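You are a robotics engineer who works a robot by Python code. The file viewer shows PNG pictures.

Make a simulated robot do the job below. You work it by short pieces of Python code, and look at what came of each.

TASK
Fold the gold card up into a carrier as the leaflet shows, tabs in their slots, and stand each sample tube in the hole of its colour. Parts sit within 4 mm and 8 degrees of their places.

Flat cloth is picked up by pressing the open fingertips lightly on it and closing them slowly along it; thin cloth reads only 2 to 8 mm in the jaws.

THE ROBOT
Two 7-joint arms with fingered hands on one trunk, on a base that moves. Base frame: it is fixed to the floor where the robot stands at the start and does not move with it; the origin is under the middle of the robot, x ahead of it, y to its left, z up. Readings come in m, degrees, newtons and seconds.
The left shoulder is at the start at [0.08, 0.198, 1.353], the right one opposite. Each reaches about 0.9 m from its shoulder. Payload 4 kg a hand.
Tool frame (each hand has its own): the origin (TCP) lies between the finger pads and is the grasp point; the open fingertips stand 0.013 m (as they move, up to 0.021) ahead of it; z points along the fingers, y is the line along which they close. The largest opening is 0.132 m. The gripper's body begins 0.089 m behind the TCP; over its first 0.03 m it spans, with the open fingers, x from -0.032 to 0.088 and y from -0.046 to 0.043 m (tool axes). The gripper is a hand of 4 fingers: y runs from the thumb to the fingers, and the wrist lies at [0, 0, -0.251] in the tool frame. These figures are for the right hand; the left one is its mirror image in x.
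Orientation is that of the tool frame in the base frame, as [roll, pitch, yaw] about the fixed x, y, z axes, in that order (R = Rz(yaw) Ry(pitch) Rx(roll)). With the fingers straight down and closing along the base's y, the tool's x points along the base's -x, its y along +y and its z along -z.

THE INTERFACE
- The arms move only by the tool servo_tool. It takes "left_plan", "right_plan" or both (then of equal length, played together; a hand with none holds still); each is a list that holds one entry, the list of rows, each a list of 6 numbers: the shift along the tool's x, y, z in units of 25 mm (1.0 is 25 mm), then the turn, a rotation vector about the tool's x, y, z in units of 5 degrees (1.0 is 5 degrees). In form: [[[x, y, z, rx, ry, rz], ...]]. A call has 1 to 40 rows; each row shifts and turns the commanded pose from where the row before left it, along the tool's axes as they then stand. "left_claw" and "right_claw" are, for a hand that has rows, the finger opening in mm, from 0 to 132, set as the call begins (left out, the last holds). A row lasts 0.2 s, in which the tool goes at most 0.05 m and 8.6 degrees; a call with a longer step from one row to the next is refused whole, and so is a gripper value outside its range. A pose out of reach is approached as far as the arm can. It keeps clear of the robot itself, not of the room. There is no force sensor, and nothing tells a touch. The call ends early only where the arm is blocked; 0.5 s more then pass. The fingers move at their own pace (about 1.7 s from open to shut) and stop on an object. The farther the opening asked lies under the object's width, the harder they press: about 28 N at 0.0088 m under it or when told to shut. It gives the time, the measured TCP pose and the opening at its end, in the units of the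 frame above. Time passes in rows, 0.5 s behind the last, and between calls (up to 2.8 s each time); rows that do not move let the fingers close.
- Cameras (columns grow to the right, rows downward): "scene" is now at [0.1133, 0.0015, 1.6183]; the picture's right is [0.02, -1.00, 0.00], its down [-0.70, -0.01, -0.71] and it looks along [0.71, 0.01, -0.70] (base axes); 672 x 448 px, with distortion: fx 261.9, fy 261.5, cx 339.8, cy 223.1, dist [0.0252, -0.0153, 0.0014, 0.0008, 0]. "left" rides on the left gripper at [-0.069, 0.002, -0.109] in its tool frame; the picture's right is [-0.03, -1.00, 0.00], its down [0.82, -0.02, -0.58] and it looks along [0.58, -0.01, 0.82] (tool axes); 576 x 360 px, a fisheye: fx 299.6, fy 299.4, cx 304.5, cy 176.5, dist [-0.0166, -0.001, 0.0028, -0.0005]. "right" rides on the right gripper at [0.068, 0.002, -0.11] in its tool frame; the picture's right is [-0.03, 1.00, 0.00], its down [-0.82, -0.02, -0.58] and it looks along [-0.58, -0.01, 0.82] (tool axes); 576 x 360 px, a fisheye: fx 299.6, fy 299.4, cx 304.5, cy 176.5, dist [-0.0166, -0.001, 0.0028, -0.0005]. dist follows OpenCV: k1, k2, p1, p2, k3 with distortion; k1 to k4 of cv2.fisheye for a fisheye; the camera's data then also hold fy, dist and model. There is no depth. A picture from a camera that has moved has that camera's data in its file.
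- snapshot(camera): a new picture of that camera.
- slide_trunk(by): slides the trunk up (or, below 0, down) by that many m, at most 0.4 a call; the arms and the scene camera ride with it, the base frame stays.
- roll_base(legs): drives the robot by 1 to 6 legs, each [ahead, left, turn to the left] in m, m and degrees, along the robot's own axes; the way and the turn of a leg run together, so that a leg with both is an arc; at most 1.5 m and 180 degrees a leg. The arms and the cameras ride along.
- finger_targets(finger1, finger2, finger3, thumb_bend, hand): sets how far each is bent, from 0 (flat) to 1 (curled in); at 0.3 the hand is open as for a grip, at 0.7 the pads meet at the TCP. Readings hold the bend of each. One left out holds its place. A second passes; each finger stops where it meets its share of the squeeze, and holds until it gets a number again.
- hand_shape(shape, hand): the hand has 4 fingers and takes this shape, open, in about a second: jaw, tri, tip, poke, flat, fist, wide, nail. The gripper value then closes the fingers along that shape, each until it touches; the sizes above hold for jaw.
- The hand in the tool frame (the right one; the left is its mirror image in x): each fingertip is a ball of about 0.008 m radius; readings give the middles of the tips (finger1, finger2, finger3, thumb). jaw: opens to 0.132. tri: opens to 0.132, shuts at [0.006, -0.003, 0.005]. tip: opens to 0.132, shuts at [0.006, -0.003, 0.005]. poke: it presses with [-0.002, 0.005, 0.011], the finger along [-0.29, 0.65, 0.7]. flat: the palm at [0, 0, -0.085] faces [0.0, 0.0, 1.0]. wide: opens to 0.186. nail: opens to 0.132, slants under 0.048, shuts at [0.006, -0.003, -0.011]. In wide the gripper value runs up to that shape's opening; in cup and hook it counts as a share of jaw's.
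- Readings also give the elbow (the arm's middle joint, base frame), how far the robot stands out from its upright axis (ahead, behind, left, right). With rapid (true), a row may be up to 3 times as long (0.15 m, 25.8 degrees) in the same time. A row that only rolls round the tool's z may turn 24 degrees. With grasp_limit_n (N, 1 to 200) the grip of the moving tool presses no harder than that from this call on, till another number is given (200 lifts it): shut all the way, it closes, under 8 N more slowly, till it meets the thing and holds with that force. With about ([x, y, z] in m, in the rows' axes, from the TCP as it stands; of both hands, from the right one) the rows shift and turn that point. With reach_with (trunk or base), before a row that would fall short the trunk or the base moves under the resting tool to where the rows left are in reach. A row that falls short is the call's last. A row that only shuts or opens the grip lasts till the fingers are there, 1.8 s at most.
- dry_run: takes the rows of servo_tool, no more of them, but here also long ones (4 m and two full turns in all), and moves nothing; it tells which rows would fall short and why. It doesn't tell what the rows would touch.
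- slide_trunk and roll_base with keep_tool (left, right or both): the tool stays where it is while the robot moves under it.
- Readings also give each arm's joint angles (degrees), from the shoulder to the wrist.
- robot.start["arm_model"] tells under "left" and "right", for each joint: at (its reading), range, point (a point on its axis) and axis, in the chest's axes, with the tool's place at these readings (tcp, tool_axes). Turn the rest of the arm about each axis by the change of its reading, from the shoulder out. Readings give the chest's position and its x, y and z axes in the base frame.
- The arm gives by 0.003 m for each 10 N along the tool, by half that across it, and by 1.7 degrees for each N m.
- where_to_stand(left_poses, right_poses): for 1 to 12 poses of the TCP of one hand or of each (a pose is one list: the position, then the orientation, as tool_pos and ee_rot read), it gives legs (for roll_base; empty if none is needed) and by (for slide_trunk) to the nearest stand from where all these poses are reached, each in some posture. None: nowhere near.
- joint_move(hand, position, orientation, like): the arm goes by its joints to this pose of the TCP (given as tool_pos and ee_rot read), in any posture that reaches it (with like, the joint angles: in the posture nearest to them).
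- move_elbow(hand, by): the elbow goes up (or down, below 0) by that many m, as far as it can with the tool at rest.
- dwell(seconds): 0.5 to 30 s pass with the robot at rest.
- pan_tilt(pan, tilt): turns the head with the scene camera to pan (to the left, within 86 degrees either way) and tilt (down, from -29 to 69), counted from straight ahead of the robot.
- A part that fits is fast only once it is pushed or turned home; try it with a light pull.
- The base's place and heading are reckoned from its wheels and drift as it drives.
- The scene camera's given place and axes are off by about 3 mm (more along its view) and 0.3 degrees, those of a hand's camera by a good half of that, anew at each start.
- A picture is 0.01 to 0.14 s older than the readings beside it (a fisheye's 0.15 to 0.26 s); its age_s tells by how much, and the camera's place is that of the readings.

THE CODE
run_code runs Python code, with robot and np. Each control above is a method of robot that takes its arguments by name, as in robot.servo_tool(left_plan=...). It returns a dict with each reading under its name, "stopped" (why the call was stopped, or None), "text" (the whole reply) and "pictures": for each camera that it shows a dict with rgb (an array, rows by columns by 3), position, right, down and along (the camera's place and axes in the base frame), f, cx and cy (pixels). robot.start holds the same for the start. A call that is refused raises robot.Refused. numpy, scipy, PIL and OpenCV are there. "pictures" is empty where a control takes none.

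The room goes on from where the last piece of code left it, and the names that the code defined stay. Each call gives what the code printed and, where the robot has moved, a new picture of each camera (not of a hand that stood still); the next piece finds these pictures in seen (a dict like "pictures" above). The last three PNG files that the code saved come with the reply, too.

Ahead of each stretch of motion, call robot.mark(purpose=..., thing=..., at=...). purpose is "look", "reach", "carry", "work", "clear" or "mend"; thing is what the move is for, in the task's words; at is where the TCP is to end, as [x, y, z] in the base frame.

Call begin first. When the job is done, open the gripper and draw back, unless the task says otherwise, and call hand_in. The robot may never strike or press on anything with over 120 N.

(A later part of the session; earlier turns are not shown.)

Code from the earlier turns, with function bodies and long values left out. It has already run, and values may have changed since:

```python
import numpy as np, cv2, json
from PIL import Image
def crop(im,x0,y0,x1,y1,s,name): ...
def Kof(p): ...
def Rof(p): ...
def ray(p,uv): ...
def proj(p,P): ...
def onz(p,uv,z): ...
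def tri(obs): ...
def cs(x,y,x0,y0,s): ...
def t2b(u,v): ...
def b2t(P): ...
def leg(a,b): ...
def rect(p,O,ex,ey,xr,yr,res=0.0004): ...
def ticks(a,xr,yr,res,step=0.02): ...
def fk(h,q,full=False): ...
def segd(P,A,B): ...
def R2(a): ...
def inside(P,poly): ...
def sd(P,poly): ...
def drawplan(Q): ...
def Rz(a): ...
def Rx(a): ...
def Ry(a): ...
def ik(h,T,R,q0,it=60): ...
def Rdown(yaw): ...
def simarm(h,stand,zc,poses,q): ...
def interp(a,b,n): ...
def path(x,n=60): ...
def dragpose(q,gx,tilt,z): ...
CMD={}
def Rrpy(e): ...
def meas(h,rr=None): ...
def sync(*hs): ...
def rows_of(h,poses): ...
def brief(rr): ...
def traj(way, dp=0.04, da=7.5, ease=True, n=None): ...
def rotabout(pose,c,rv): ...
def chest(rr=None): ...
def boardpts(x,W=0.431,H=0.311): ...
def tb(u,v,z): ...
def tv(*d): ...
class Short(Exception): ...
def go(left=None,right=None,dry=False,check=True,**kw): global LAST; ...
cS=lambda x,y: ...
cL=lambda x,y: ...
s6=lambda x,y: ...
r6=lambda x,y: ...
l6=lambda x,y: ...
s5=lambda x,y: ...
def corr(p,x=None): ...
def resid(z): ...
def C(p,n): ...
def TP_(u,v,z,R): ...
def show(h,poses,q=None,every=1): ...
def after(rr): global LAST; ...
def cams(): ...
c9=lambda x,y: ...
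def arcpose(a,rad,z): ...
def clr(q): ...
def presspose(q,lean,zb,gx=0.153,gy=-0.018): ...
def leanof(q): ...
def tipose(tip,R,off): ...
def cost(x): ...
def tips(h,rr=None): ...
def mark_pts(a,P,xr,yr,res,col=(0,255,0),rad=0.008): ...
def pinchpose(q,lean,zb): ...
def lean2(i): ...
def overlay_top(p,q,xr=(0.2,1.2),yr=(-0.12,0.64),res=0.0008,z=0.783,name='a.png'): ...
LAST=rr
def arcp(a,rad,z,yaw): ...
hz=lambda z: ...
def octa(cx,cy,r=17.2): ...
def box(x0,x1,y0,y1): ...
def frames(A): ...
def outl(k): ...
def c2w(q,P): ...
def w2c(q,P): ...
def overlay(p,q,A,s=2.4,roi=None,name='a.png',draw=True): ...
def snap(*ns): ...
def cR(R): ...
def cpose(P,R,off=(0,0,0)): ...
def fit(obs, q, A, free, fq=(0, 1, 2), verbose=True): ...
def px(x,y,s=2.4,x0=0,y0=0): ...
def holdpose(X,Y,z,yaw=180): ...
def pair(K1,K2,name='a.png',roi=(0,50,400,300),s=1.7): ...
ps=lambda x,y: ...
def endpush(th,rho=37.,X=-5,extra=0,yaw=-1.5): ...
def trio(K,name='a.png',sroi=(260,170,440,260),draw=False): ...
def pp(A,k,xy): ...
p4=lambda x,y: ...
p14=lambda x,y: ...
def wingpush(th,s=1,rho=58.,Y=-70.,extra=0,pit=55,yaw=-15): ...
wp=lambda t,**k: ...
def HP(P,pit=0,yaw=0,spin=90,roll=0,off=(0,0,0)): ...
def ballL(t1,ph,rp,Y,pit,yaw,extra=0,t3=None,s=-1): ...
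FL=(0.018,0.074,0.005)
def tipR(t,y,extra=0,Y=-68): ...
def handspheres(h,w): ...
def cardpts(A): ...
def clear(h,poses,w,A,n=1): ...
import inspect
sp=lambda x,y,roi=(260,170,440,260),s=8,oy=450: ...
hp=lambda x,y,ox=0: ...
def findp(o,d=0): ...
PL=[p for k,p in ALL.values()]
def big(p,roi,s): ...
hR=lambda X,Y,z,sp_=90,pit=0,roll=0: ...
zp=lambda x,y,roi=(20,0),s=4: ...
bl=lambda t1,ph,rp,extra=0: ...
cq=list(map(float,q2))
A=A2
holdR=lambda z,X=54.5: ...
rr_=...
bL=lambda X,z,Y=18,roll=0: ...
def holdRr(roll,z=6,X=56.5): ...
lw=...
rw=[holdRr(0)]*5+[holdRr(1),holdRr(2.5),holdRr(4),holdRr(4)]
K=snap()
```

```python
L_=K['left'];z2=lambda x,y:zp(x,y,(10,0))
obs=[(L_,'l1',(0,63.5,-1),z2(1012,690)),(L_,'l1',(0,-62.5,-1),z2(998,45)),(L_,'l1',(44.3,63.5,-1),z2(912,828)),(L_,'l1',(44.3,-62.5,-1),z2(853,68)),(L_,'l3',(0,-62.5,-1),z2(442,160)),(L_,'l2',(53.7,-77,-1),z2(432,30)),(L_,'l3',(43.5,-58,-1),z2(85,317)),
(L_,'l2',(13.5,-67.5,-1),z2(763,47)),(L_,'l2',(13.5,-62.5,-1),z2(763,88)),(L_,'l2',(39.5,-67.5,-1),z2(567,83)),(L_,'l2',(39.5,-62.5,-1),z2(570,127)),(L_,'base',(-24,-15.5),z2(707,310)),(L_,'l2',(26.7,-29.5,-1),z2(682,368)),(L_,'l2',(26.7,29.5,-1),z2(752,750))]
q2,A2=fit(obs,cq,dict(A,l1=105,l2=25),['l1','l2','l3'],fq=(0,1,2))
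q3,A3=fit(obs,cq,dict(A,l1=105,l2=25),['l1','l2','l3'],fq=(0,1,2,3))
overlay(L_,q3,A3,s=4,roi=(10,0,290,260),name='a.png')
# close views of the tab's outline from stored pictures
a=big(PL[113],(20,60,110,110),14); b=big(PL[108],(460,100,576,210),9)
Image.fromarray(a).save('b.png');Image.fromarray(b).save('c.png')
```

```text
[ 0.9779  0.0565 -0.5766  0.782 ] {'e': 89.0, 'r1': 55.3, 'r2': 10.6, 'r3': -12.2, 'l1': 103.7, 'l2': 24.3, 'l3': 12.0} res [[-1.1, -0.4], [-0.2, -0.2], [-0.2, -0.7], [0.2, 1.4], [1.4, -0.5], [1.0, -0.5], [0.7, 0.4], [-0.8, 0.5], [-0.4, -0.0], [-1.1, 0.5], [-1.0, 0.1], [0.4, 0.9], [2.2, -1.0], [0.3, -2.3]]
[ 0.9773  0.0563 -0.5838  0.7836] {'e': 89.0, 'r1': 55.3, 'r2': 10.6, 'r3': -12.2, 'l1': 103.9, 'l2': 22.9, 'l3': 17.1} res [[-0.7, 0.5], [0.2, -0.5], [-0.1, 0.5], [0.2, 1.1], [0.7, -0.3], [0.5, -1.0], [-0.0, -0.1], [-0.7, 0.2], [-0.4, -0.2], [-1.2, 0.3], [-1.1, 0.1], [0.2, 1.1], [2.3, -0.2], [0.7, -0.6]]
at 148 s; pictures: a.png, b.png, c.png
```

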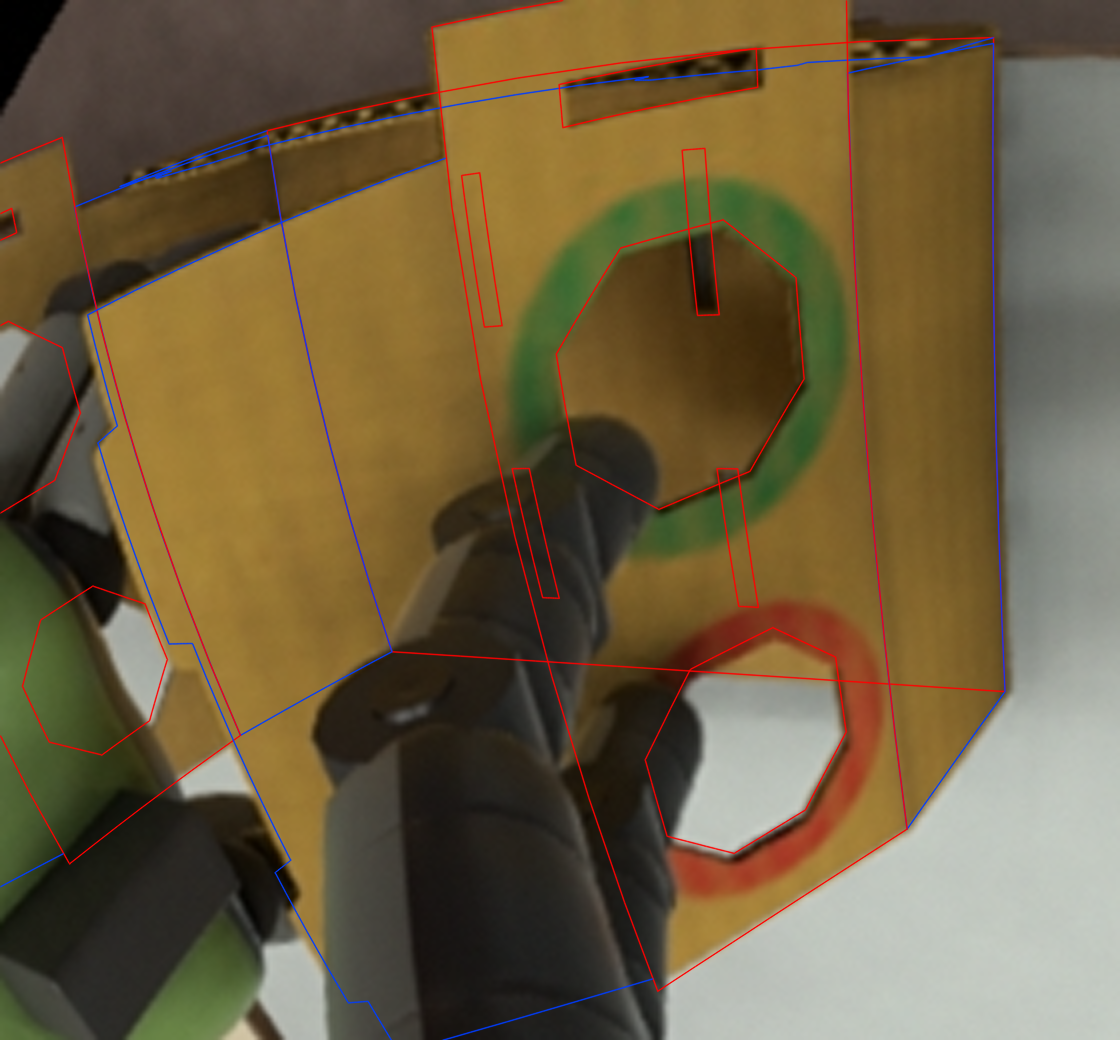

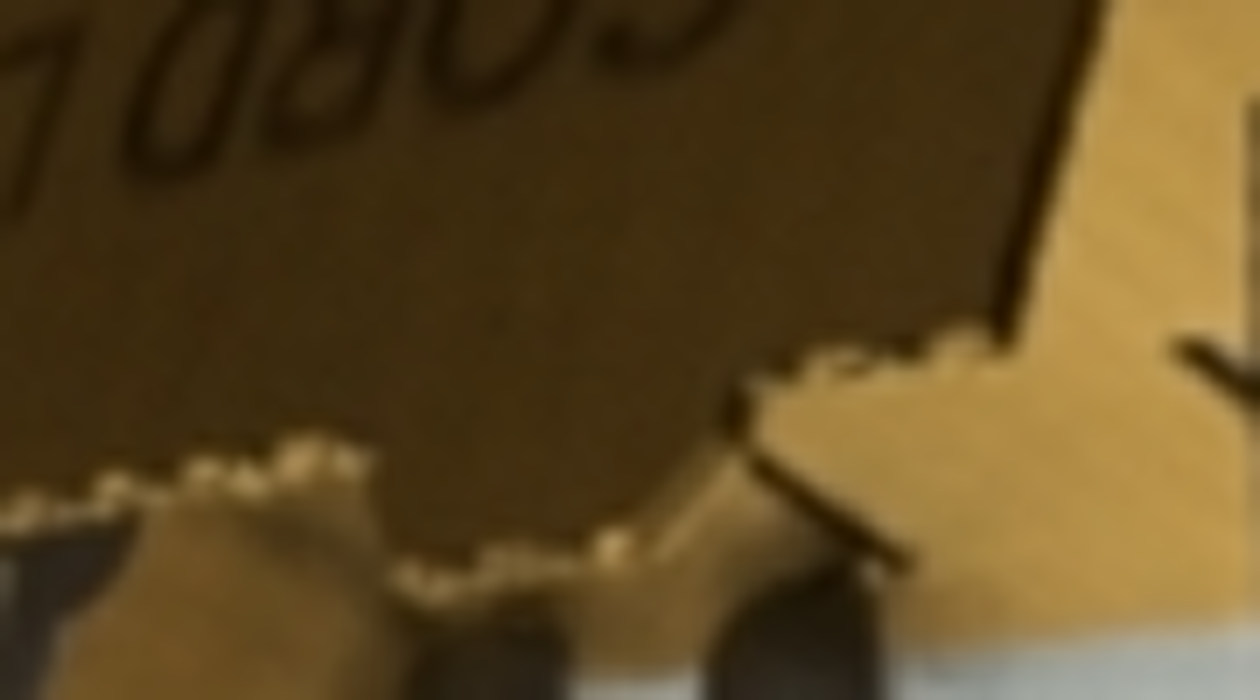

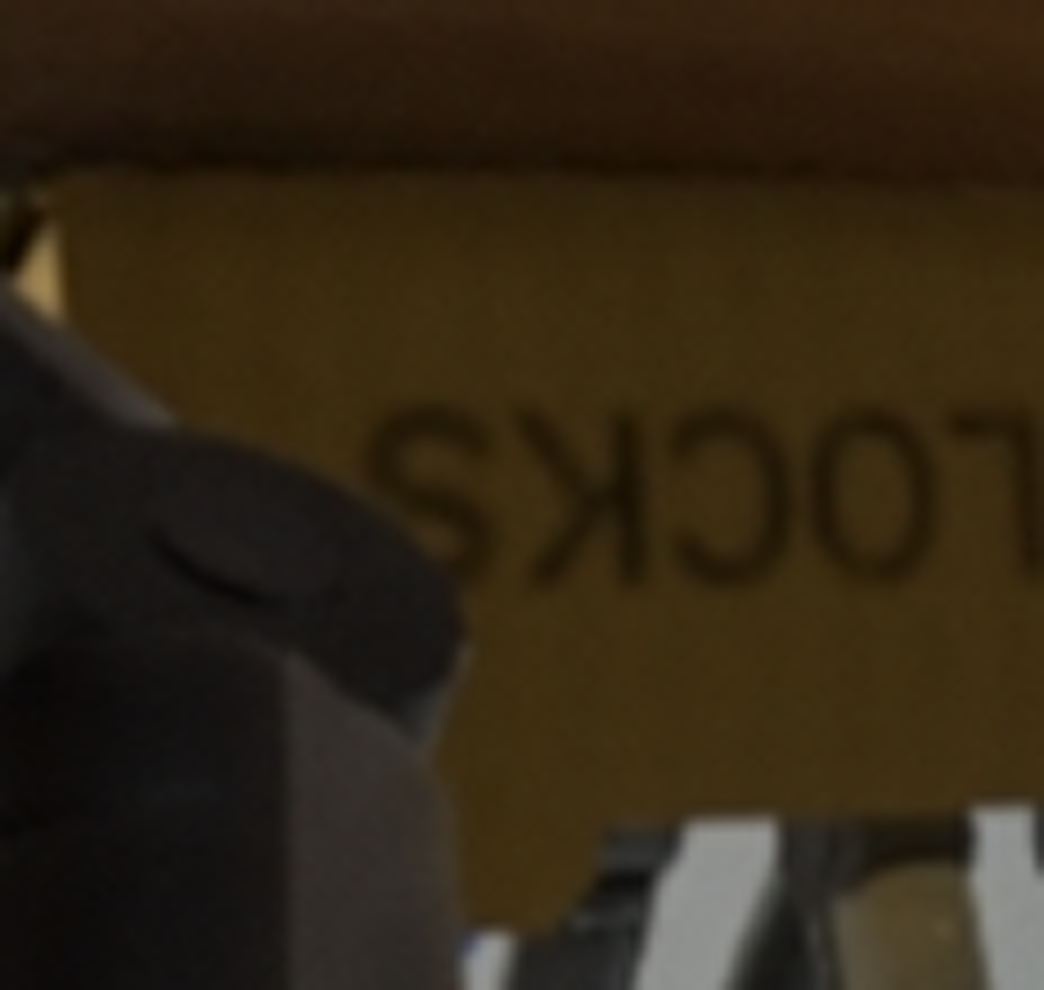

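```python
S_=K['scene'];s2=lambda x,y:zp(x,y,(330,140),11)
obs2=obs+[(S_,'l3',(43.5,-58),s2(585,685)),(S_,'l3',(43.5,57),s2(557,290)),(S_,'l3',(0,-62.5),s2(457,765)),(S_,'l2',(0,-77),s2(310,882)),(S_,'l2',(53.7,-77),s2(452,812))]
obs2+=[(L_,'l3',(43.5,-45,-1),z2(112,432)),(L_,'l3',(46.5,-44,-1),z2(97,455)),(L_,'l3',(46.5,-18,-1),z2(172,668)),(L_,'l3',(43.5,-17,-1),z2(195,668))]
q3,A3=fit(obs2,cq,dict(A,l1=105,l2=25),['l1','l2','l3'],fq=(0,1,2,3))
# the hinge line of the inner wall seen from the scene camera only
for l3 in(0,8,16): print(l3,((proj(S_,c2w(q3,pp(dict(A3,l3=l3),'l3',[(43.5,-58),(43.5,57),(0,-62.5)])))-[330,140]+.5)*11).round(0).tolist(),((proj(L_,c2w(q3,pp(dict(A3,l3=l3),'l3',[(43.5,-58,-1),(46.5,-18,-1)])))-[10,0]+.5)*4).round(0).tolist())
```

```text
[ 0.9776  0.0565 -0.5419  0.7824] {'e': 89.0, 'r1': 55.3, 'r2': 10.6, 'r3': -12.2, 'l1': 103.7, 'l2': 25.0, 'l3': 7.7} res [[-0.7, -0.1], [0.1, -0.3], [0.2, -0.4], [0.6, 1.3], [1.2, -0.6], [0.6, -0.5], [-0.4, 1.8], [-0.7, 0.4], [-0.3, -0.1], [-1.4, 0.4], [-1.2, 0.1], [0.6, 1.0], [2.1, -0.9], [0.4, -2.1], [-0.9, -0.3], [-0.4, -0.4], [-2.4, -1.1], [-2.3, -0.8], [-1.8, -0.6], [0.6, 1.5], [-0.8, 0.4], [-0.8, -1.6], [-0.5, -2.1]]
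0 [[560.0, 674.0], [539.0, 277.0], [431.0, 753.0]] [[81.0, 335.0], [172.0, 686.0]]
8 [[576.0, 682.0], [554.0, 287.0], [431.0, 753.0]] [[84.0, 324.0], [169.0, 661.0]]
16 [[589.0, 692.0], [566.0, 298.0], [431.0, 753.0]] [[94.0, 312.0], [173.0, 636.0]]
at 148 s; pictures: none, as the robot has not moved
```

```python
import math
def sim2d(path,mu=0.5,ks=(1,1,1),th0=(104,24,8),p0=(54,0,0),ey=50,fb=9,step=0.25,it=25,lock=True,out_every=4):
    # path: list of (X,z,claw) of the pushing ball; units mm, moment in (stiffness*deg)
    th=list(map(float,th0));p=list(map(float,p0));fr=[0.,0.,0.];Ls=(44.3,53.7,46.5);rad=math.radians
    P=np.array(path,float);s=np.r_[0,np.cumsum(np.maximum(np.linalg.norm(np.diff(P[:,:2],axis=0),axis=1),abs(np.diff(P[:,2]))*.5)+1e-3)]
    ts=np.arange(0,s[-1]+step,step);Bs=np.c_[[np.interp(ts,s,P[:,k]) for k in range(3)]].T
    kc=6.;anch={};log=[];nxt=1;fa=list(th)
    def geo(th):
        O=[(-77.,0.)];d=[];a=0
        for j in range(3):
            a+=rad(th[j]);d.append((-math.cos(a),math.sin(a)));O.append((O[-1][0]+Ls[j]*d[-1][0],O[-1][1]+Ls[j]*d[-1][1]))
        return O,d
    Nprev={};sprev={}
    from scipy.optimize import minimize
    def contacts(th,B):
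        O,d=geo(th);C={}
        for nm,b in(('b',(B[0],B[1])),('o',(B[0]-B[2]-16,B[1]))):
            best=None
            for j in range(3):
                rx,rz=b[0]-O[j][0],b[1]-O[j][1];r=rx*d[j][0]+rz*d[j][1];rc=min(max(r,0),Ls[j])
                g=math.hypot(rx-rc*d[j][0],rz-rc*d[j][1])-9
                if best is None or g<best[0]: best=(g,sum(Ls[:j])+rc+8*rad(sum(th[:j+1])),j,rc)
            C[nm]=best
        tx,tz=O[3];C['t']=((tz-1) if abs(tx+24)>1.5 else tz+3,tx,2,46.5)
        C['w']=((104-th[0])*.77,0,0,0)
        tau=180-th[0]-th[1];C['d']=(rad(tau)*50,0,1,0)
        # tab corner against the solid part of the lug
        rx,rz=-61-O[1][0],51-O[1][1];r=rx*d[1][0]+rz*d[1][1];n=-(-rx*d[1][1]+rz*d[1][0])
        C['tab']=(max(n-1,r-13.5)*3,0,1,r)
        rx,rz=-38-O[1][0],51-O[1][1];r=rx*d[1][0]+rz*d[1][1];n=-(-rx*d[1][1]+rz*d[1][0])
        C['tab2']=(max(n-1,40.5-r)*2,0,1,r)
        return C,O
    for i,B in enumerate(Bs):
        t0=list(th)
        for rep in range(2):
            def E(x):
                e=0
                for j in range(3):
                    dd=x[j]-p[j];e+=ks[j]*((.5*dd*dd if abs(dd)<ey else ey*abs(dd)-.5*ey*ey)+fb*math.sqrt((x[j]-t0[j])**2+.002))+0.3*(x[j]-t0[j])**2
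                e=rad(e);C,_=contacts(x,B)
                for k,c in C.items():
                    if c[0]<0: e+=.5*kc*c[0]**2
                    if k in 'bt' and k in sprev: e+=mu*Nprev.get(k,0)*math.sqrt((c[1]-sprev[k])**2+.0005)
                return e
            th=list(minimize(E,th,method='BFGS',options=dict(gtol=1e-3,maxiter=30)).x)
            C,O=contacts(th,B);Nprev={k:.5*Nprev.get(k,0)+.5*max(0,-kc*c[0]) for k,c in C.items()}
        sprev={k:c[1] for k,c in C.items()}
        for j in range(3): p[j]=min(max(p[j],th[j]-ey),th[j]+ey)
        if ts[i]>=s[nxt]-1e-6 or i==len(Bs)-1:
            nxt=min(nxt+1,len(s)-1)
            log.append('B(%.0f,%.0f,%.0f) l1 %.0f tau %.0f l3 %.0f(tilt %.0f) on %d r%.0f tip(%.0f,%.0f) %s'%(*B,th[0],180-th[0]-th[1],th[2],180-sum(th),C['b'][2],C['b'][3],*O[3],{k:round(v,1) for k,v in Nprev.items() if v>.1}))
    print('\n'.join(log))
import time;t_=time.time()
pa=[(-41,86,132),(-44,96,132),(-36,108,132),(-24,110,132),(-12,104,132),(-6,94,132),(-4,84,132),(-4,74,120),(-4,64,105),(-4,54,90),(-4,44,80),(-5,34,72),(-8,26,66),(-12,21,60),(-15,18,56)]
for mu in(0.3,0.8): print(mu);sim2d(pa,mu,step=0.5)
print(time.time()-t_)
```

```text
0.3
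B(-44,96,132) l1 97 tau 54 l3 7(tilt 47) on 2 r3 tip(-8,121) {'b': 0.3}
B(-36,108,132) l1 97 tau 55 l3 7(tilt 49) on 2 r18 tip(-11,123) {'b': 0.4}
B(-24,110,132) l1 100 tau 51 l3 7(tilt 44) on 2 r26 tip(-2,118) {'b': 0.4}
B(-12,104,132) l1 99 tau 44 l3 11(tilt 33) on 2 r29 tip(8,106) {'b': 0.7, 'tab': 0.3}
B(-6,94,132) l1 96 tau 37 l3 17(tilt 20) on 2 r28 tip(15,92) {'b': 0.9, 'tab': 0.4}
B(-4,84,132) l1 96 tau 29 l3 18(tilt 11) on 2 r24 tip(20,80) {'b': 0.8, 'tab': 0.2}
B(-4,74,120) l1 95 tau 21 l3 18(tilt 4) on 2 r19 tip(24,67) {'b': 0.9, 'tab': 0.1}
B(-4,64,105) l1 95 tau 13 l3 18(tilt -5) on 2 r16 tip(25,53) {'b': 1.0}
B(-4,54,90) l1 94 tau 5 l3 17(tilt -13) on 2 r15 tip(25,38) {'b': 0.9, 'tab': 0.2}
B(-4,44,80) l1 93 tau -0 l3 30(tilt -30) on 2 r15 tip(19,20) {'b': 2.7, 'd': 2.5}
B(-5,34,72) l1 88 tau -1 l3 48(tilt -49) on 2 r20 tip(6,9) {'b': 2.8, 'd': 3.0, 'tab2': 0.6}
B(-8,26,66) l1 88 tau -0 l3 67(tilt -67) on 2 r23 tip(-7,1) {'b': 2.6, 'd': 2.4, 'tab2': 0.9}
B(-12,21,60) l1 88 tau 2 l3 83(tilt -80) on 2 r27 tip(-17,0) {'b': 5.1, 't': 3.3, 'tab2': 1.8}
B(-15,18,56) l1 88 tau 3 l3 91(tilt -88) on 2 r29 tip(-23,0) {'b': 2.3, 'tab2': 0.8}
0.8
B(-44,96,132) l1 98 tau 55 l3 7(tilt 48) on 2 r3 tip(-8,122) {'b': 0.3}
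B(-36,108,132) l1 98 tau 56 l3 7(tilt 49) on 2 r18 tip(-11,124) {'b': 0.3}
B(-24,110,132) l1 101 tau 52 l3 7(tilt 45) on 2 r25 tip(-2,118) {'b': 0.4}
B(-12,104,132) l1 99 tau 44 l3 11(tilt 33) on 2 r29 tip(8,106) {'b': 0.7, 'tab': 0.4}
B(-6,94,132) l1 96 tau 37 l3 17(tilt 20) on 2 r28 tip(15,92) {'b': 0.9, 'tab': 0.4}
B(-4,84,132) l1 96 tau 29 l3 18(tilt 11) on 2 r24 tip(20,80) {'b': 1.0}
B(-4,74,120) l1 94 tau 22 l3 18(tilt 3) on 2 r20 tip(23,66) {'b': 1.0}
B(-4,64,105) l1 92 tau 13 l3 18(tilt -5) on 2 r18 tip(23,53) {'b': 1.0}
B(-4,54,90) l1 91 tau 5 l3 18(tilt -13) on 2 r17 tip(23,38) {'b': 1.0}
B(-4,44,80) l1 93 tau -1 l3 29(tilt -30) on 2 r15 tip(19,20) {'b': 2.6, 'd': 3.2}
B(-5,34,72) l1 89 tau -1 l3 50(tilt -51) on 2 r20 tip(5,8) {'b': 2.9, 'd': 4.0}
B(-8,26,66) l1 88 tau -1 l3 66(tilt -67) on 2 r23 tip(-7,1) {'b': 2.9, 't': 0.3, 'd': 3.5, 'tab2': 0.7}
B(-12,21,60) l1 87 tau -3 l3 63(tilt -67) on 2 r24 tip(-7,-1) {'b': 26.7, 't': 14.4, 'd': 16.5, 'tab2': 5.3}
B(-15,18,56) l1 86 tau -5 l3 61(tilt -66) on 2 r24 tip(-7,-3) {'b': 44.0, 'o': 1.5, 't': 22.4, 'd': 25.3, 'tab2': 9.7}
5.797562122344971
at 148 s; pictures: none, as the robot has not moved
```

```python
src=inspect.getsource(sim2d)
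src=src.replace("C['tab']=(max(n-1,r-13.5)*3,0,1,r)","C['tab']=(max((tau-53)*.9,(93.5+max(tau-15,0)*.1-th[0])*.77),th[0]*4.6 if th[0]>95.5+max(tau-15,0)*.1 else None,1,r)")
src=src.replace("if k in 'bt' and k in sprev:","if k in ('b','t','tab') and sprev.get(k) is not None and c[1] is not None:")
src=src.replace("('o',(B[0]-B[2]-16,B[1]))","('o',(B[0]-(B[2]+16)*math.cos(rad(B[3])),B[1]-(B[2]+16)*math.sin(rad(B[3]))))").replace("for k in range(3)]].T","for k in range(4)]].T").replace("P=np.array(path,float);","P=np.array([tuple(x)+(0,)*(4-len(x)) for x in path],float);").replace("B(%.0f,%.0f,%.0f)","B(%.0f,%.0f,%.0f,%.0f)").replace("    print('\\n'.join(log))","    print('\\n'.join(log));return th,p")
exec(src); SIMSRC=src
pa=[(-41,86,132),(-43,95,132),(-35,106,132),(-24,108,132),(-14,103,132),(-8,94,132),(-7,85,132),(-9,79,132),(-13,75,132),(-14,70,132),(-12,62,132),(-9,54,132),(-7,46,132),(-6,40,132),(-6,34,132)]
for mu in(0.3,0.6,1.0): print(mu);sim2d(pa,mu,step=0.4)
```

```text
0.3
B(-43,95,132,0) l1 102 tau 56 l3 7(tilt 49) on 2 r2 tip(-7,123) {'b': 0.4}
B(-35,106,132,0) l1 101 tau 56 l3 6(tilt 50) on 2 r16 tip(-8,123) {'b': 0.4}
B(-24,108,132,0) l1 102 tau 53 l3 12(tilt 40) on 2 r23 tip(-0,116) {'b': 0.9, 'tab': np.float64(0.9)}
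B(-14,103,132,0) l1 102 tau 53 l3 33(tilt 20) on 2 r26 tip(8,102) {'b': 1.6, 'tab': np.float64(2.0)}
B(-8,94,132,0) l1 102 tau 53 l3 55(tilt -2) on 2 r27 tip(11,84) {'b': 2.2, 'tab': np.float64(2.5)}
B(-7,85,132,0) l1 102 tau 53 l3 73(tilt -20) on 2 r27 tip(8,70) {'b': 2.2, 'tab': np.float64(2.0)}
B(-9,79,132,0) l1 102 tau 53 l3 87(tilt -34) on 2 r26 tip(3,60) {'b': 2.3, 'tab': np.float64(1.4)}
B(-13,75,132,0) l1 101 tau 53 l3 99(tilt -46) on 2 r24 tip(-4,53) {'b': 2.4, 'tab': np.float64(0.8)}
B(-14,70,132,0) l1 95 tau 51 l3 100(tilt -49) on 2 r29 tip(-9,51) {'b': 1.4, 'tab': np.float64(0.1)}
B(-12,62,132,0) l1 87 tau 52 l3 99(tilt -47) on 2 r41 tip(-15,52) {'b': 1.0}
B(-9,54,132,0) l1 86 tau 48 l3 99(tilt -51) on 2 r46 tip(-15,48) {'b': 1.0}
B(-7,46,132,0) l1 63 tau 109 l3 64(tilt 45) on 0 r9 tip(-82,123) {}
B(-6,40,132,0) l1 62 tau 111 l3 63(tilt 48) on 0 r2 tip(-86,124) {}
B(-6,34,132,0) l1 61 tau 112 l3 62(tilt 50) on 0 r0 tip(-89,124) {}
0.6
B(-43,95,132,0) l1 102 tau 56 l3 7(tilt 49) on 2 r2 tip(-7,123) {'b': 0.4}
B(-35,106,132,0) l1 101 tau 56 l3 6(tilt 50) on 2 r16 tip(-8,123) {'b': 0.4}
B(-24,108,132,0) l1 102 tau 53 l3 12(tilt 41) on 2 r23 tip(-0,117) {'b': 0.9, 'tab': np.float64(0.9)}
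B(-14,103,132,0) l1 102 tau 53 l3 32(tilt 20) on 2 r26 tip(9,102) {'b': 1.6, 'tab': np.float64(2.2)}
B(-8,94,132,0) l1 102 tau 52 l3 54(tilt -2) on 2 r27 tip(12,84) {'b': 2.2, 'tab': np.float64(3.1)}
B(-7,85,132,0) l1 102 tau 53 l3 73(tilt -20) on 2 r26 tip(9,70) {'b': 2.2, 'tab': np.float64(2.7)}
B(-9,79,132,0) l1 102 tau 53 l3 87(tilt -34) on 2 r25 tip(4,60) {'b': 2.3, 'tab': np.float64(2.1)}
B(-13,75,132,0) l1 102 tau 53 l3 100(tilt -47) on 2 r24 tip(-4,52) {'b': 2.5, 'tab': np.float64(0.8)}
B(-14,70,132,0) l1 102 tau 53 l3 109(tilt -56) on 2 r26 tip(-9,48) {'b': 2.3, 'tab': np.float64(1.3)}
B(-12,62,132,0) l1 102 tau 53 l3 114(tilt -61) on 2 r33 tip(-13,46) {'b': 1.8, 'tab': np.float64(0.9)}
B(-9,54,132,0) l1 102 tau 53 l3 116(tilt -63) on 2 r41 tip(-14,45) {'b': 1.4, 'tab': np.float64(0.8)}
B(-7,46,132,0) l1 65 tau 106 l3 77(tilt 29) on 0 r12 tip(-69,114) {}
B(-6,40,132,0) l1 63 tau 110 l3 75(tilt 35) on 0 r3 tip(-77,117) {}
B(-6,34,132,0) l1 62 tau 111 l3 74(tilt 37) on 0 r0 tip(-80,117) {}
1.0
B(-43,95,132,0) l1 102 tau 56 l3 7(tilt 49) on 2 r2 tip(-7,123) {'b': 0.3}
B(-35,106,132,0) l1 101 tau 56 l3 6(tilt 50) on 2 r16 tip(-8,124) {'b': 0.4}
B(-24,108,132,0) l1 103 tau 53 l3 11(tilt 42) on 2 r23 tip(-0,117) {'b': 0.8, 'tab': np.float64(0.9)}
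B(-14,103,132,0) l1 103 tau 53 l3 32(tilt 21) on 2 r25 tip(9,102) {'b': 1.6, 'tab': np.float64(2.5)}
B(-8,94,132,0) l1 103 tau 52 l3 54(tilt -1) on 2 r26 tip(12,84) {'b': 2.2, 'tab': np.float64(3.9)}
B(-7,85,132,0) l1 103 tau 52 l3 73(tilt -20) on 2 r26 tip(9,70) {'b': 2.3, 'tab': np.float64(3.6)}
B(-9,79,132,0) l1 103 tau 52 l3 87(tilt -35) on 2 r25 tip(4,59) {'b': 2.4, 'tab': np.float64(3.1)}
B(-13,75,132,0) l1 103 tau 53 l3 101(tilt -48) on 2 r23 tip(-3,52) {'b': 2.6, 'tab': np.float64(0.7)}
B(-14,70,132,0) l1 103 tau 53 l3 110(tilt -57) on 2 r25 tip(-9,47) {'b': 2.3, 'tab': np.float64(2.2)}
B(-12,62,132,0) l1 103 tau 53 l3 115(tilt -62) on 2 r32 tip(-13,45) {'b': 1.8, 'tab': np.float64(1.6)}
B(-9,54,132,0) l1 103 tau 53 l3 116(tilt -64) on 2 r40 tip(-14,44) {'b': 1.4, 'tab': np.float64(1.3)}
B(-7,46,132,0) l1 68 tau 100 l3 81(tilt 18) on 2 r46 tip(-58,109) {}
B(-6,40,132,0) l1 63 tau 109 l3 76(tilt 33) on 0 r3 tip(-76,116) {}
B(-6,34,132,0) l1 62 tau 111 l3 75(tilt 36) on 0 r0 tip(-79,117) {}
at 148 s; pictures: none, as the robot has not moved
```

```python
pb=[(-41,86,132),(-47,92,132),(-46,112,132),(-38,128,132),(-24,122,132),(-12,110,132),(-6,98,132),(-5,88,132),(-6,80,132),(-7,72,132),(-6,64,132),(-5,56,132),(-4,48,132),(-3,42,132),(-3,36,132)]
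for mu in(0.3,0.5,0.7,1.0): print(mu);sim2d(pb,mu,step=0.4)
```

```text
0.3
B(-47,92,132,0) l1 101 tau 57 l3 7(tilt 50) on 1 r53 tip(-9,124) {'b': 0.4}
B(-46,112,132,0) l1 95 tau 63 l3 6(tilt 57) on 2 r18 tip(-23,131) {'b': 0.3}
B(-38,128,132,0) l1 94 tau 64 l3 6(tilt 57) on 2 r37 tip(-25,131) {'b': 0.3}
B(-24,122,132,0) l1 97 tau 56 l3 8(tilt 48) on 2 r37 tip(-10,123) {'b': 0.4}
B(-12,110,132,0) l1 99 tau 53 l3 25(tilt 28) on 2 r33 tip(4,108) {'b': 1.0, 'tab': np.float64(1.2)}
B(-6,98,132,0) l1 99 tau 53 l3 48(tilt 5) on 2 r32 tip(9,90) {'b': 1.8, 'tab': np.float64(2.1)}
B(-5,88,132,0) l1 99 tau 53 l3 66(tilt -13) on 2 r31 tip(8,76) {'b': 1.9, 'tab': np.float64(2.0)}
B(-6,80,132,0) l1 99 tau 53 l3 81(tilt -28) on 2 r31 tip(4,65) {'b': 1.9, 'tab': np.float64(1.5)}
B(-7,72,132,0) l1 91 tau 46 l3 80(tilt -34) on 2 r33 tip(-1,57) {'b': 1.2}
B(-6,64,132,0) l1 89 tau 39 l3 80(tilt -41) on 2 r32 tip(-1,48) {'b': 1.3}
B(-5,56,132,0) l1 88 tau 32 l3 79(tilt -47) on 2 r31 tip(-1,39) {'b': 1.1}
B(-4,48,132,0) l1 88 tau 25 l3 78(tilt -52) on 2 r31 tip(-2,31) {'b': 1.0}
B(-3,42,132,0) l1 88 tau 21 l3 76(tilt -55) on 2 r32 tip(-2,25) {'b': 1.0}
B(-3,36,132,0) l1 87 tau 16 l3 75(tilt -59) on 2 r33 tip(-3,20) {'b': 1.0}
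0.5
B(-47,92,132,0) l1 101 tau 57 l3 7(tilt 50) on 1 r53 tip(-9,124) {'b': 0.4}
B(-46,112,132,0) l1 95 tau 63 l3 6(tilt 57) on 2 r18 tip(-23,131) {'b': 0.3}
B(-38,128,132,0) l1 94 tau 64 l3 6(tilt 58) on 2 r36 tip(-25,131) {'b': 0.3}
B(-24,122,132,0) l1 98 tau 56 l3 8(tilt 49) on 2 r36 tip(-10,123) {'b': 0.4}
B(-12,110,132,0) l1 99 tau 53 l3 25(tilt 28) on 2 r33 tip(4,108) {'b': 1.0, 'tab': np.float64(1.3)}
B(-6,98,132,0) l1 99 tau 53 l3 48(tilt 5) on 2 r32 tip(9,90) {'b': 1.8, 'tab': np.float64(2.3)}
B(-5,88,132,0) l1 99 tau 53 l3 66(tilt -13) on 2 r31 tip(8,76) {'b': 1.9, 'tab': np.float64(2.3)}
B(-6,80,132,0) l1 99 tau 53 l3 81(tilt -28) on 2 r31 tip(4,65) {'b': 1.9, 'tab': np.float64(1.9)}
B(-7,72,132,0) l1 99 tau 53 l3 94(tilt -41) on 2 r32 tip(-2,56) {'b': 1.8, 'tab': np.float64(1.5)}
B(-6,64,132,0) l1 94 tau 50 l3 96(tilt -46) on 2 r38 tip(-7,52) {'b': 0.9}
B(-5,56,132,0) l1 92 tau 42 l3 94(tilt -52) on 2 r38 tip(-7,44) {'b': 1.0}
B(-4,48,132,0) l1 92 tau 36 l3 93(tilt -58) on 2 r38 tip(-7,36) {'b': 1.0}
B(-3,42,132,0) l1 92 tau 31 l3 93(tilt -61) on 2 r40 tip(-7,31) {'b': 0.9}
B(-3,36,132,0) l1 92 tau 27 l3 92(tilt -65) on 2 r40 tip(-8,27) {'b': 0.9}
0.7
B(-47,92,132,0) l1 101 tau 57 l3 7(tilt 50) on 1 r53 tip(-9,124) {'b': 0.3}
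B(-46,112,132,0) l1 96 tau 63 l3 6(tilt 57) on 2 r18 tip(-23,131) {'b': 0.3}
B(-38,128,132,0) l1 95 tau 64 l3 6(tilt 58) on 2 r36 tip(-25,132) {'b': 0.3}
B(-24,122,132,0) l1 98 tau 56 l3 7(tilt 49) on 2 r36 tip(-10,124) {'b': 0.4}
B(-12,110,132,0) l1 99 tau 53 l3 25(tilt 28) on 2 r33 tip(4,108) {'b': 1.0, 'tab': np.float64(1.3)}
B(-6,98,132,0) l1 99 tau 53 l3 48(tilt 5) on 2 r32 tip(9,90) {'b': 1.8, 'tab': np.float64(2.6)}
B(-5,88,132,0) l1 99 tau 53 l3 66(tilt -13) on 2 r31 tip(8,76) {'b': 1.9, 'tab': np.float64(2.6)}
B(-6,80,132,0) l1 99 tau 53 l3 80(tilt -28) on 2 r31 tip(4,65) {'b': 1.9, 'tab': np.float64(2.3)}
B(-7,72,132,0) l1 99 tau 53 l3 93(tilt -41) on 2 r32 tip(-2,56) {'b': 1.8, 'tab': np.float64(1.8)}
B(-6,64,132,0) l1 99 tau 53 l3 102(tilt -49) on 2 r38 tip(-7,51) {'b': 1.6, 'tab': np.float64(1.4)}
B(-5,56,132,0) l1 99 tau 53 l3 108(tilt -55) on 2 r44 tip(-10,48) {'b': 1.3, 'tab': np.float64(1.1)}
B(-4,48,132,0) l1 64 tau 108 l3 68(tilt 40) on 0 r11 tip(-78,121) {}
B(-3,42,132,0) l1 62 tau 110 l3 67(tilt 44) on 0 r3 tip(-83,122) {}
B(-3,36,132,0) l1 62 tau 112 l3 66(tilt 46) on 0 r0 tip(-86,122) {}
1.0
B(-47,92,132,0) l1 101 tau 57 l3 7(tilt 50) on 1 r53 tip(-9,124) {'b': 0.3}
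B(-46,112,132,0) l1 96 tau 63 l3 6(tilt 57) on 2 r18 tip(-23,131) {'b': 0.2}
B(-38,128,132,0) l1 95 tau 64 l3 6(tilt 58) on 2 r36 tip(-25,132) {'b': 0.3}
B(-24,122,132,0) l1 99 tau 56 l3 7(tilt 49) on 2 r36 tip(-10,124) {'b': 0.4}
B(-12,110,132,0) l1 99 tau 53 l3 25(tilt 28) on 2 r33 tip(4,108) {'b': 1.0, 'tab': np.float64(1.4)}
B(-6,98,132,0) l1 99 tau 52 l3 48(tilt 5) on 2 r32 tip(9,90) {'b': 1.7, 'tab': np.float64(2.9)}
B(-5,88,132,0) l1 99 tau 52 l3 66(tilt -13) on 2 r31 tip(8,76) {'b': 1.9, 'tab': np.float64(3.1)}
B(-6,80,132,0) l1 99 tau 52 l3 80(tilt -28) on 2 r31 tip(4,65) {'b': 1.9, 'tab': np.float64(2.9)}
B(-7,72,132,0) l1 99 tau 53 l3 93(tilt -41) on 2 r32 tip(-2,56) {'b': 1.8, 'tab': np.float64(2.4)}
B(-6,64,132,0) l1 99 tau 53 l3 102(tilt -49) on 2 r38 tip(-7,51) {'b': 1.6, 'tab': np.float64(1.9)}
B(-5,56,132,0) l1 99 tau 53 l3 107(tilt -55) on 2 r44 tip(-10,48) {'b': 1.3, 'tab': np.float64(1.5)}
B(-4,48,132,0) l1 64 tau 108 l3 67(tilt 41) on 0 r10 tip(-78,121) {}
B(-3,42,132,0) l1 62 tau 111 l3 66(tilt 44) on 0 r3 tip(-83,122) {}
B(-3,36,132,0) l1 62 tau 112 l3 65(tilt 47) on 0 r0 tip(-86,123) {}
at 148 s; pictures: none, as the robot has not moved
```

```python
def ball2(l1,tau,l3,r3,n=9):
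    a=np.radians([l1,180-tau,180-tau+l3]);d=np.c_[-np.cos(a),np.sin(a)]
    return np.array([-77,0])+44.3*d[0]+53.7*d[1]+r3*d[2]+n*np.array([-np.sin(a[2]),-np.cos(a[2])])
cfg=[(88,80,6,38),(88,70,8,36.5),(88,60,12,34.5),(88,50,18,32.3),(88,40,23,30.2),(89,30,26,28.4),(90,20,26,27),(90,10,25,25.7),(90,0,25,24.3)]
pc=[(-41,86,132),(-52,93,132),(-62,112,132)]+[(*ball2(*c),132) for c in cfg]
for mu in(0.3,0.5,0.7,1.0): print(mu);sim2d(pc,mu,step=0.4)
```

```text
0.3
B(-52,93,132,0) l1 98 tau 60 l3 6(tilt 53) on 1 r52 tip(-16,127) {'b': 0.3}
B(-62,112,132,0) l1 89 tau 71 l3 5(tilt 66) on 2 r15 tip(-41,137) {'b': 0.2}
B(-67,136,132,0) l1 84 tau 77 l3 5(tilt 73) on 2 r39 tip(-56,141) {'b': 0.2}
B(-51,131,132,0) l1 89 tau 69 l3 7(tilt 63) on 2 r36 tip(-38,136) {'b': 0.3}
B(-35,122,132,0) l1 93 tau 61 l3 8(tilt 53) on 2 r33 tip(-20,128) {'b': 0.4}
B(-21,110,132,0) l1 98 tau 53 l3 17(tilt 36) on 2 r27 tip(-1,114) {'b': 0.9, 'tab': np.float64(1.0)}
B(-11,96,132,0) l1 99 tau 53 l3 50(tilt 2) on 2 r26 tip(9,88) {'b': 2.2, 'tab': np.float64(2.6)}
B(-4,82,132,0) l1 99 tau 53 l3 75(tilt -22) on 2 r33 tip(6,69) {'b': 1.8, 'tab': np.float64(1.7)}
B(1,68,132,0) l1 99 tau 53 l3 90(tilt -37) on 2 r42 tip(-0,59) {'b': 1.4, 'tab': np.float64(1.1)}
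B(3,55,132,0) l1 93 tau 42 l3 86(tilt -45) on 2 r44 tip(-1,47) {'b': 1.0}
B(3,42,132,0) l1 92 tau 32 l3 86(tilt -55) on 2 r43 tip(-3,35) {'b': 1.0}
0.5
B(-52,93,132,0) l1 98 tau 60 l3 6(tilt 53) on 1 r52 tip(-16,128) {'b': 0.3}
B(-62,112,132,0) l1 89 tau 71 l3 5(tilt 66) on 2 r15 tip(-41,137) {'b': 0.2}
B(-67,136,132,0) l1 84 tau 78 l3 5(tilt 73) on 2 r39 tip(-56,141) {'b': 0.2}
B(-51,131,132,0) l1 88 tau 69 l3 7(tilt 63) on 2 r36 tip(-38,136) {'b': 0.3}
B(-35,122,132,0) l1 93 tau 61 l3 8(tilt 52) on 2 r33 tip(-20,128) {'b': 0.4}
B(-21,110,132,0) l1 97 tau 50 l3 10(tilt 40) on 2 r28 tip(-1,115) {'b': 0.6, 'tab': np.float64(0.5)}
B(-11,96,132,0) l1 96 tau 38 l3 12(tilt 26) on 2 r25 tip(12,97) {'b': 0.7, 'tab': np.float64(1.0)}
B(-4,82,132,0) l1 95 tau 26 l3 14(tilt 13) on 2 r24 tip(20,78) {'b': 0.8, 'tab': np.float64(1.1)}
B(1,68,132,0) l1 94 tau 16 l3 15(tilt 1) on 2 r24 tip(24,60) {'b': 0.8, 'tab': np.float64(0.9)}
B(3,55,132,0) l1 94 tau 6 l3 15(tilt -9) on 2 r23 tip(25,43) {'b': 0.8, 'tab': np.float64(0.6)}
B(3,42,132,0) l1 94 tau -0 l3 26(tilt -26) on 2 r21 tip(21,23) {'b': 1.6, 'd': 1.6, 'tab': np.float64(0.5)}
0.7
B(-52,93,132,0) l1 98 tau 60 l3 6(tilt 54) on 1 r52 tip(-16,128) {'b': 0.3}
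B(-62,112,132,0) l1 89 tau 71 l3 5(tilt 66) on 2 r15 tip(-41,137) {'b': 0.2}
B(-67,136,132,0) l1 84 tau 78 l3 5(tilt 73) on 2 r39 tip(-56,141) {'b': 0.2}
B(-51,131,132,0) l1 88 tau 69 l3 7(tilt 63) on 2 r36 tip(-38,136) {'b': 0.4}
B(-35,122,132,0) l1 92 tau 60 l3 9(tilt 52) on 2 r33 tip(-20,127) {'b': 0.4}
B(-21,110,132,0) l1 96 tau 50 l3 10(tilt 40) on 2 r28 tip(-2,115) {'b': 0.6}
B(-11,96,132,0) l1 96 tau 38 l3 12(tilt 26) on 2 r25 tip(12,97) {'b': 0.7, 'tab': np.float64(1.1)}
B(-4,82,132,0) l1 95 tau 26 l3 14(tilt 13) on 2 r24 tip(20,78) {'b': 0.8, 'tab': np.float64(1.2)}
B(1,68,132,0) l1 94 tau 16 l3 15(tilt 1) on 2 r24 tip(24,60) {'b': 0.8, 'tab': np.float64(1.1)}
B(3,55,132,0) l1 94 tau 6 l3 15(tilt -9) on 2 r23 tip(25,43) {'b': 0.8, 'tab': np.float64(0.7)}
B(3,42,132,0) l1 94 tau -0 l3 26(tilt -26) on 2 r21 tip(21,23) {'b': 1.6, 'd': 1.7, 'tab': np.float64(0.7)}
1.0
B(-52,93,132,0) l1 98 tau 60 l3 6(tilt 54) on 1 r52 tip(-16,128) {'b': 0.3}
B(-62,112,132,0) l1 89 tau 71 l3 5(tilt 66) on 2 r15 tip(-41,137) {'b': 0.2}
B(-67,136,132,0) l1 84 tau 78 l3 5(tilt 73) on 2 r39 tip(-56,141) {'b': 0.2}
B(-51,131,132,0) l1 88 tau 69 l3 7(tilt 63) on 2 r36 tip(-38,136) {'b': 0.4}
B(-35,122,132,0) l1 91 tau 60 l3 9(tilt 51) on 2 r33 tip(-20,127) {'b': 0.5}
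B(-21,110,132,0) l1 94 tau 49 l3 11(tilt 38) on 2 r29 tip(-2,114) {'b': 0.6}
B(-11,96,132,0) l1 96 tau 38 l3 13(tilt 25) on 2 r25 tip(12,97) {'b': 0.7, 'tab': np.float64(0.8)}
B(-4,82,132,0) l1 95 tau 27 l3 15(tilt 12) on 2 r24 tip(20,78) {'b': 0.7, 'tab': np.float64(1.4)}
B(1,68,132,0) l1 94 tau 16 l3 15(tilt 1) on 2 r24 tip(24,60) {'b': 0.7, 'tab': np.float64(1.2)}
B(3,55,132,0) l1 94 tau 6 l3 16(tilt -9) on 2 r23 tip(25,43) {'b': 0.7, 'tab': np.float64(0.8)}
B(3,42,132,0) l1 94 tau -0 l3 26(tilt -26) on 2 r21 tip(21,23) {'b': 1.6, 'd': 1.9, 'tab': np.float64(1.2)}
at 148 s; pictures: none, as the robot has not moved
```

```python
lw=[bL(-38,82),bL(-47,94),bL(-40,109),bL(-29,116),bL(-17,110),bL(-9,100),bL(-6.5,93),bL(-6,89)]
robot.mark(purpose='work',thing='left inner wall of the gold card (pre-bend its crease)',at=list(map(float,lw[-1][0])))
go(left=lw)
K=snap(); A.update(l1=104,l2=21,l3=70); trio(K,'b.png',draw=True,sroi=(300,150,480,240))
for h in('left','right'):
    T,R=meas(h);print(w2c(cq,T+np.array(LAST[h+'_fingertips'])@R.T).round(1))
Image.fromarray(big(K['left'],(10,0,290,260),4)).save('a.png')
```

```text
t 150.5 stopped None
  left pos [ 1.2942 -0.6068  0.8791] err mm [-1.  -0.9  3.1] deg [-0.3 -0.4 -0.1] w 0.1316 q [-30.4, -1.3, 57.9, 57.1, 118.9, 149.8, 59.4]
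  right pos [ 1.4227 -0.6531  0.7981] err mm [-0.   3.5  8.9] deg [-0.5 -0.5  0.4] w 0.0573 q [-2.2, -14.0, 56.8, 61.2, 135.3, 131.6, -46.0]
NOTE ["left joints allow a turn about the tool's z of: [250.0, -120.0]"]
[[  -4.5  -20.    93. ]
 [  -5.7   16.    92.9]
 [-154.    16.4   91.6]
 [-155.4  -19.2   91.5]]
[[ 73.1 -21.1  10.5]
 [ 37.2 -23.1  12.7]
 [ 36.4  49.7  11.5]
 [ 73.9  50.5  10.4]]
at 151 s; pictures: scene, left, b.png, a.png
```

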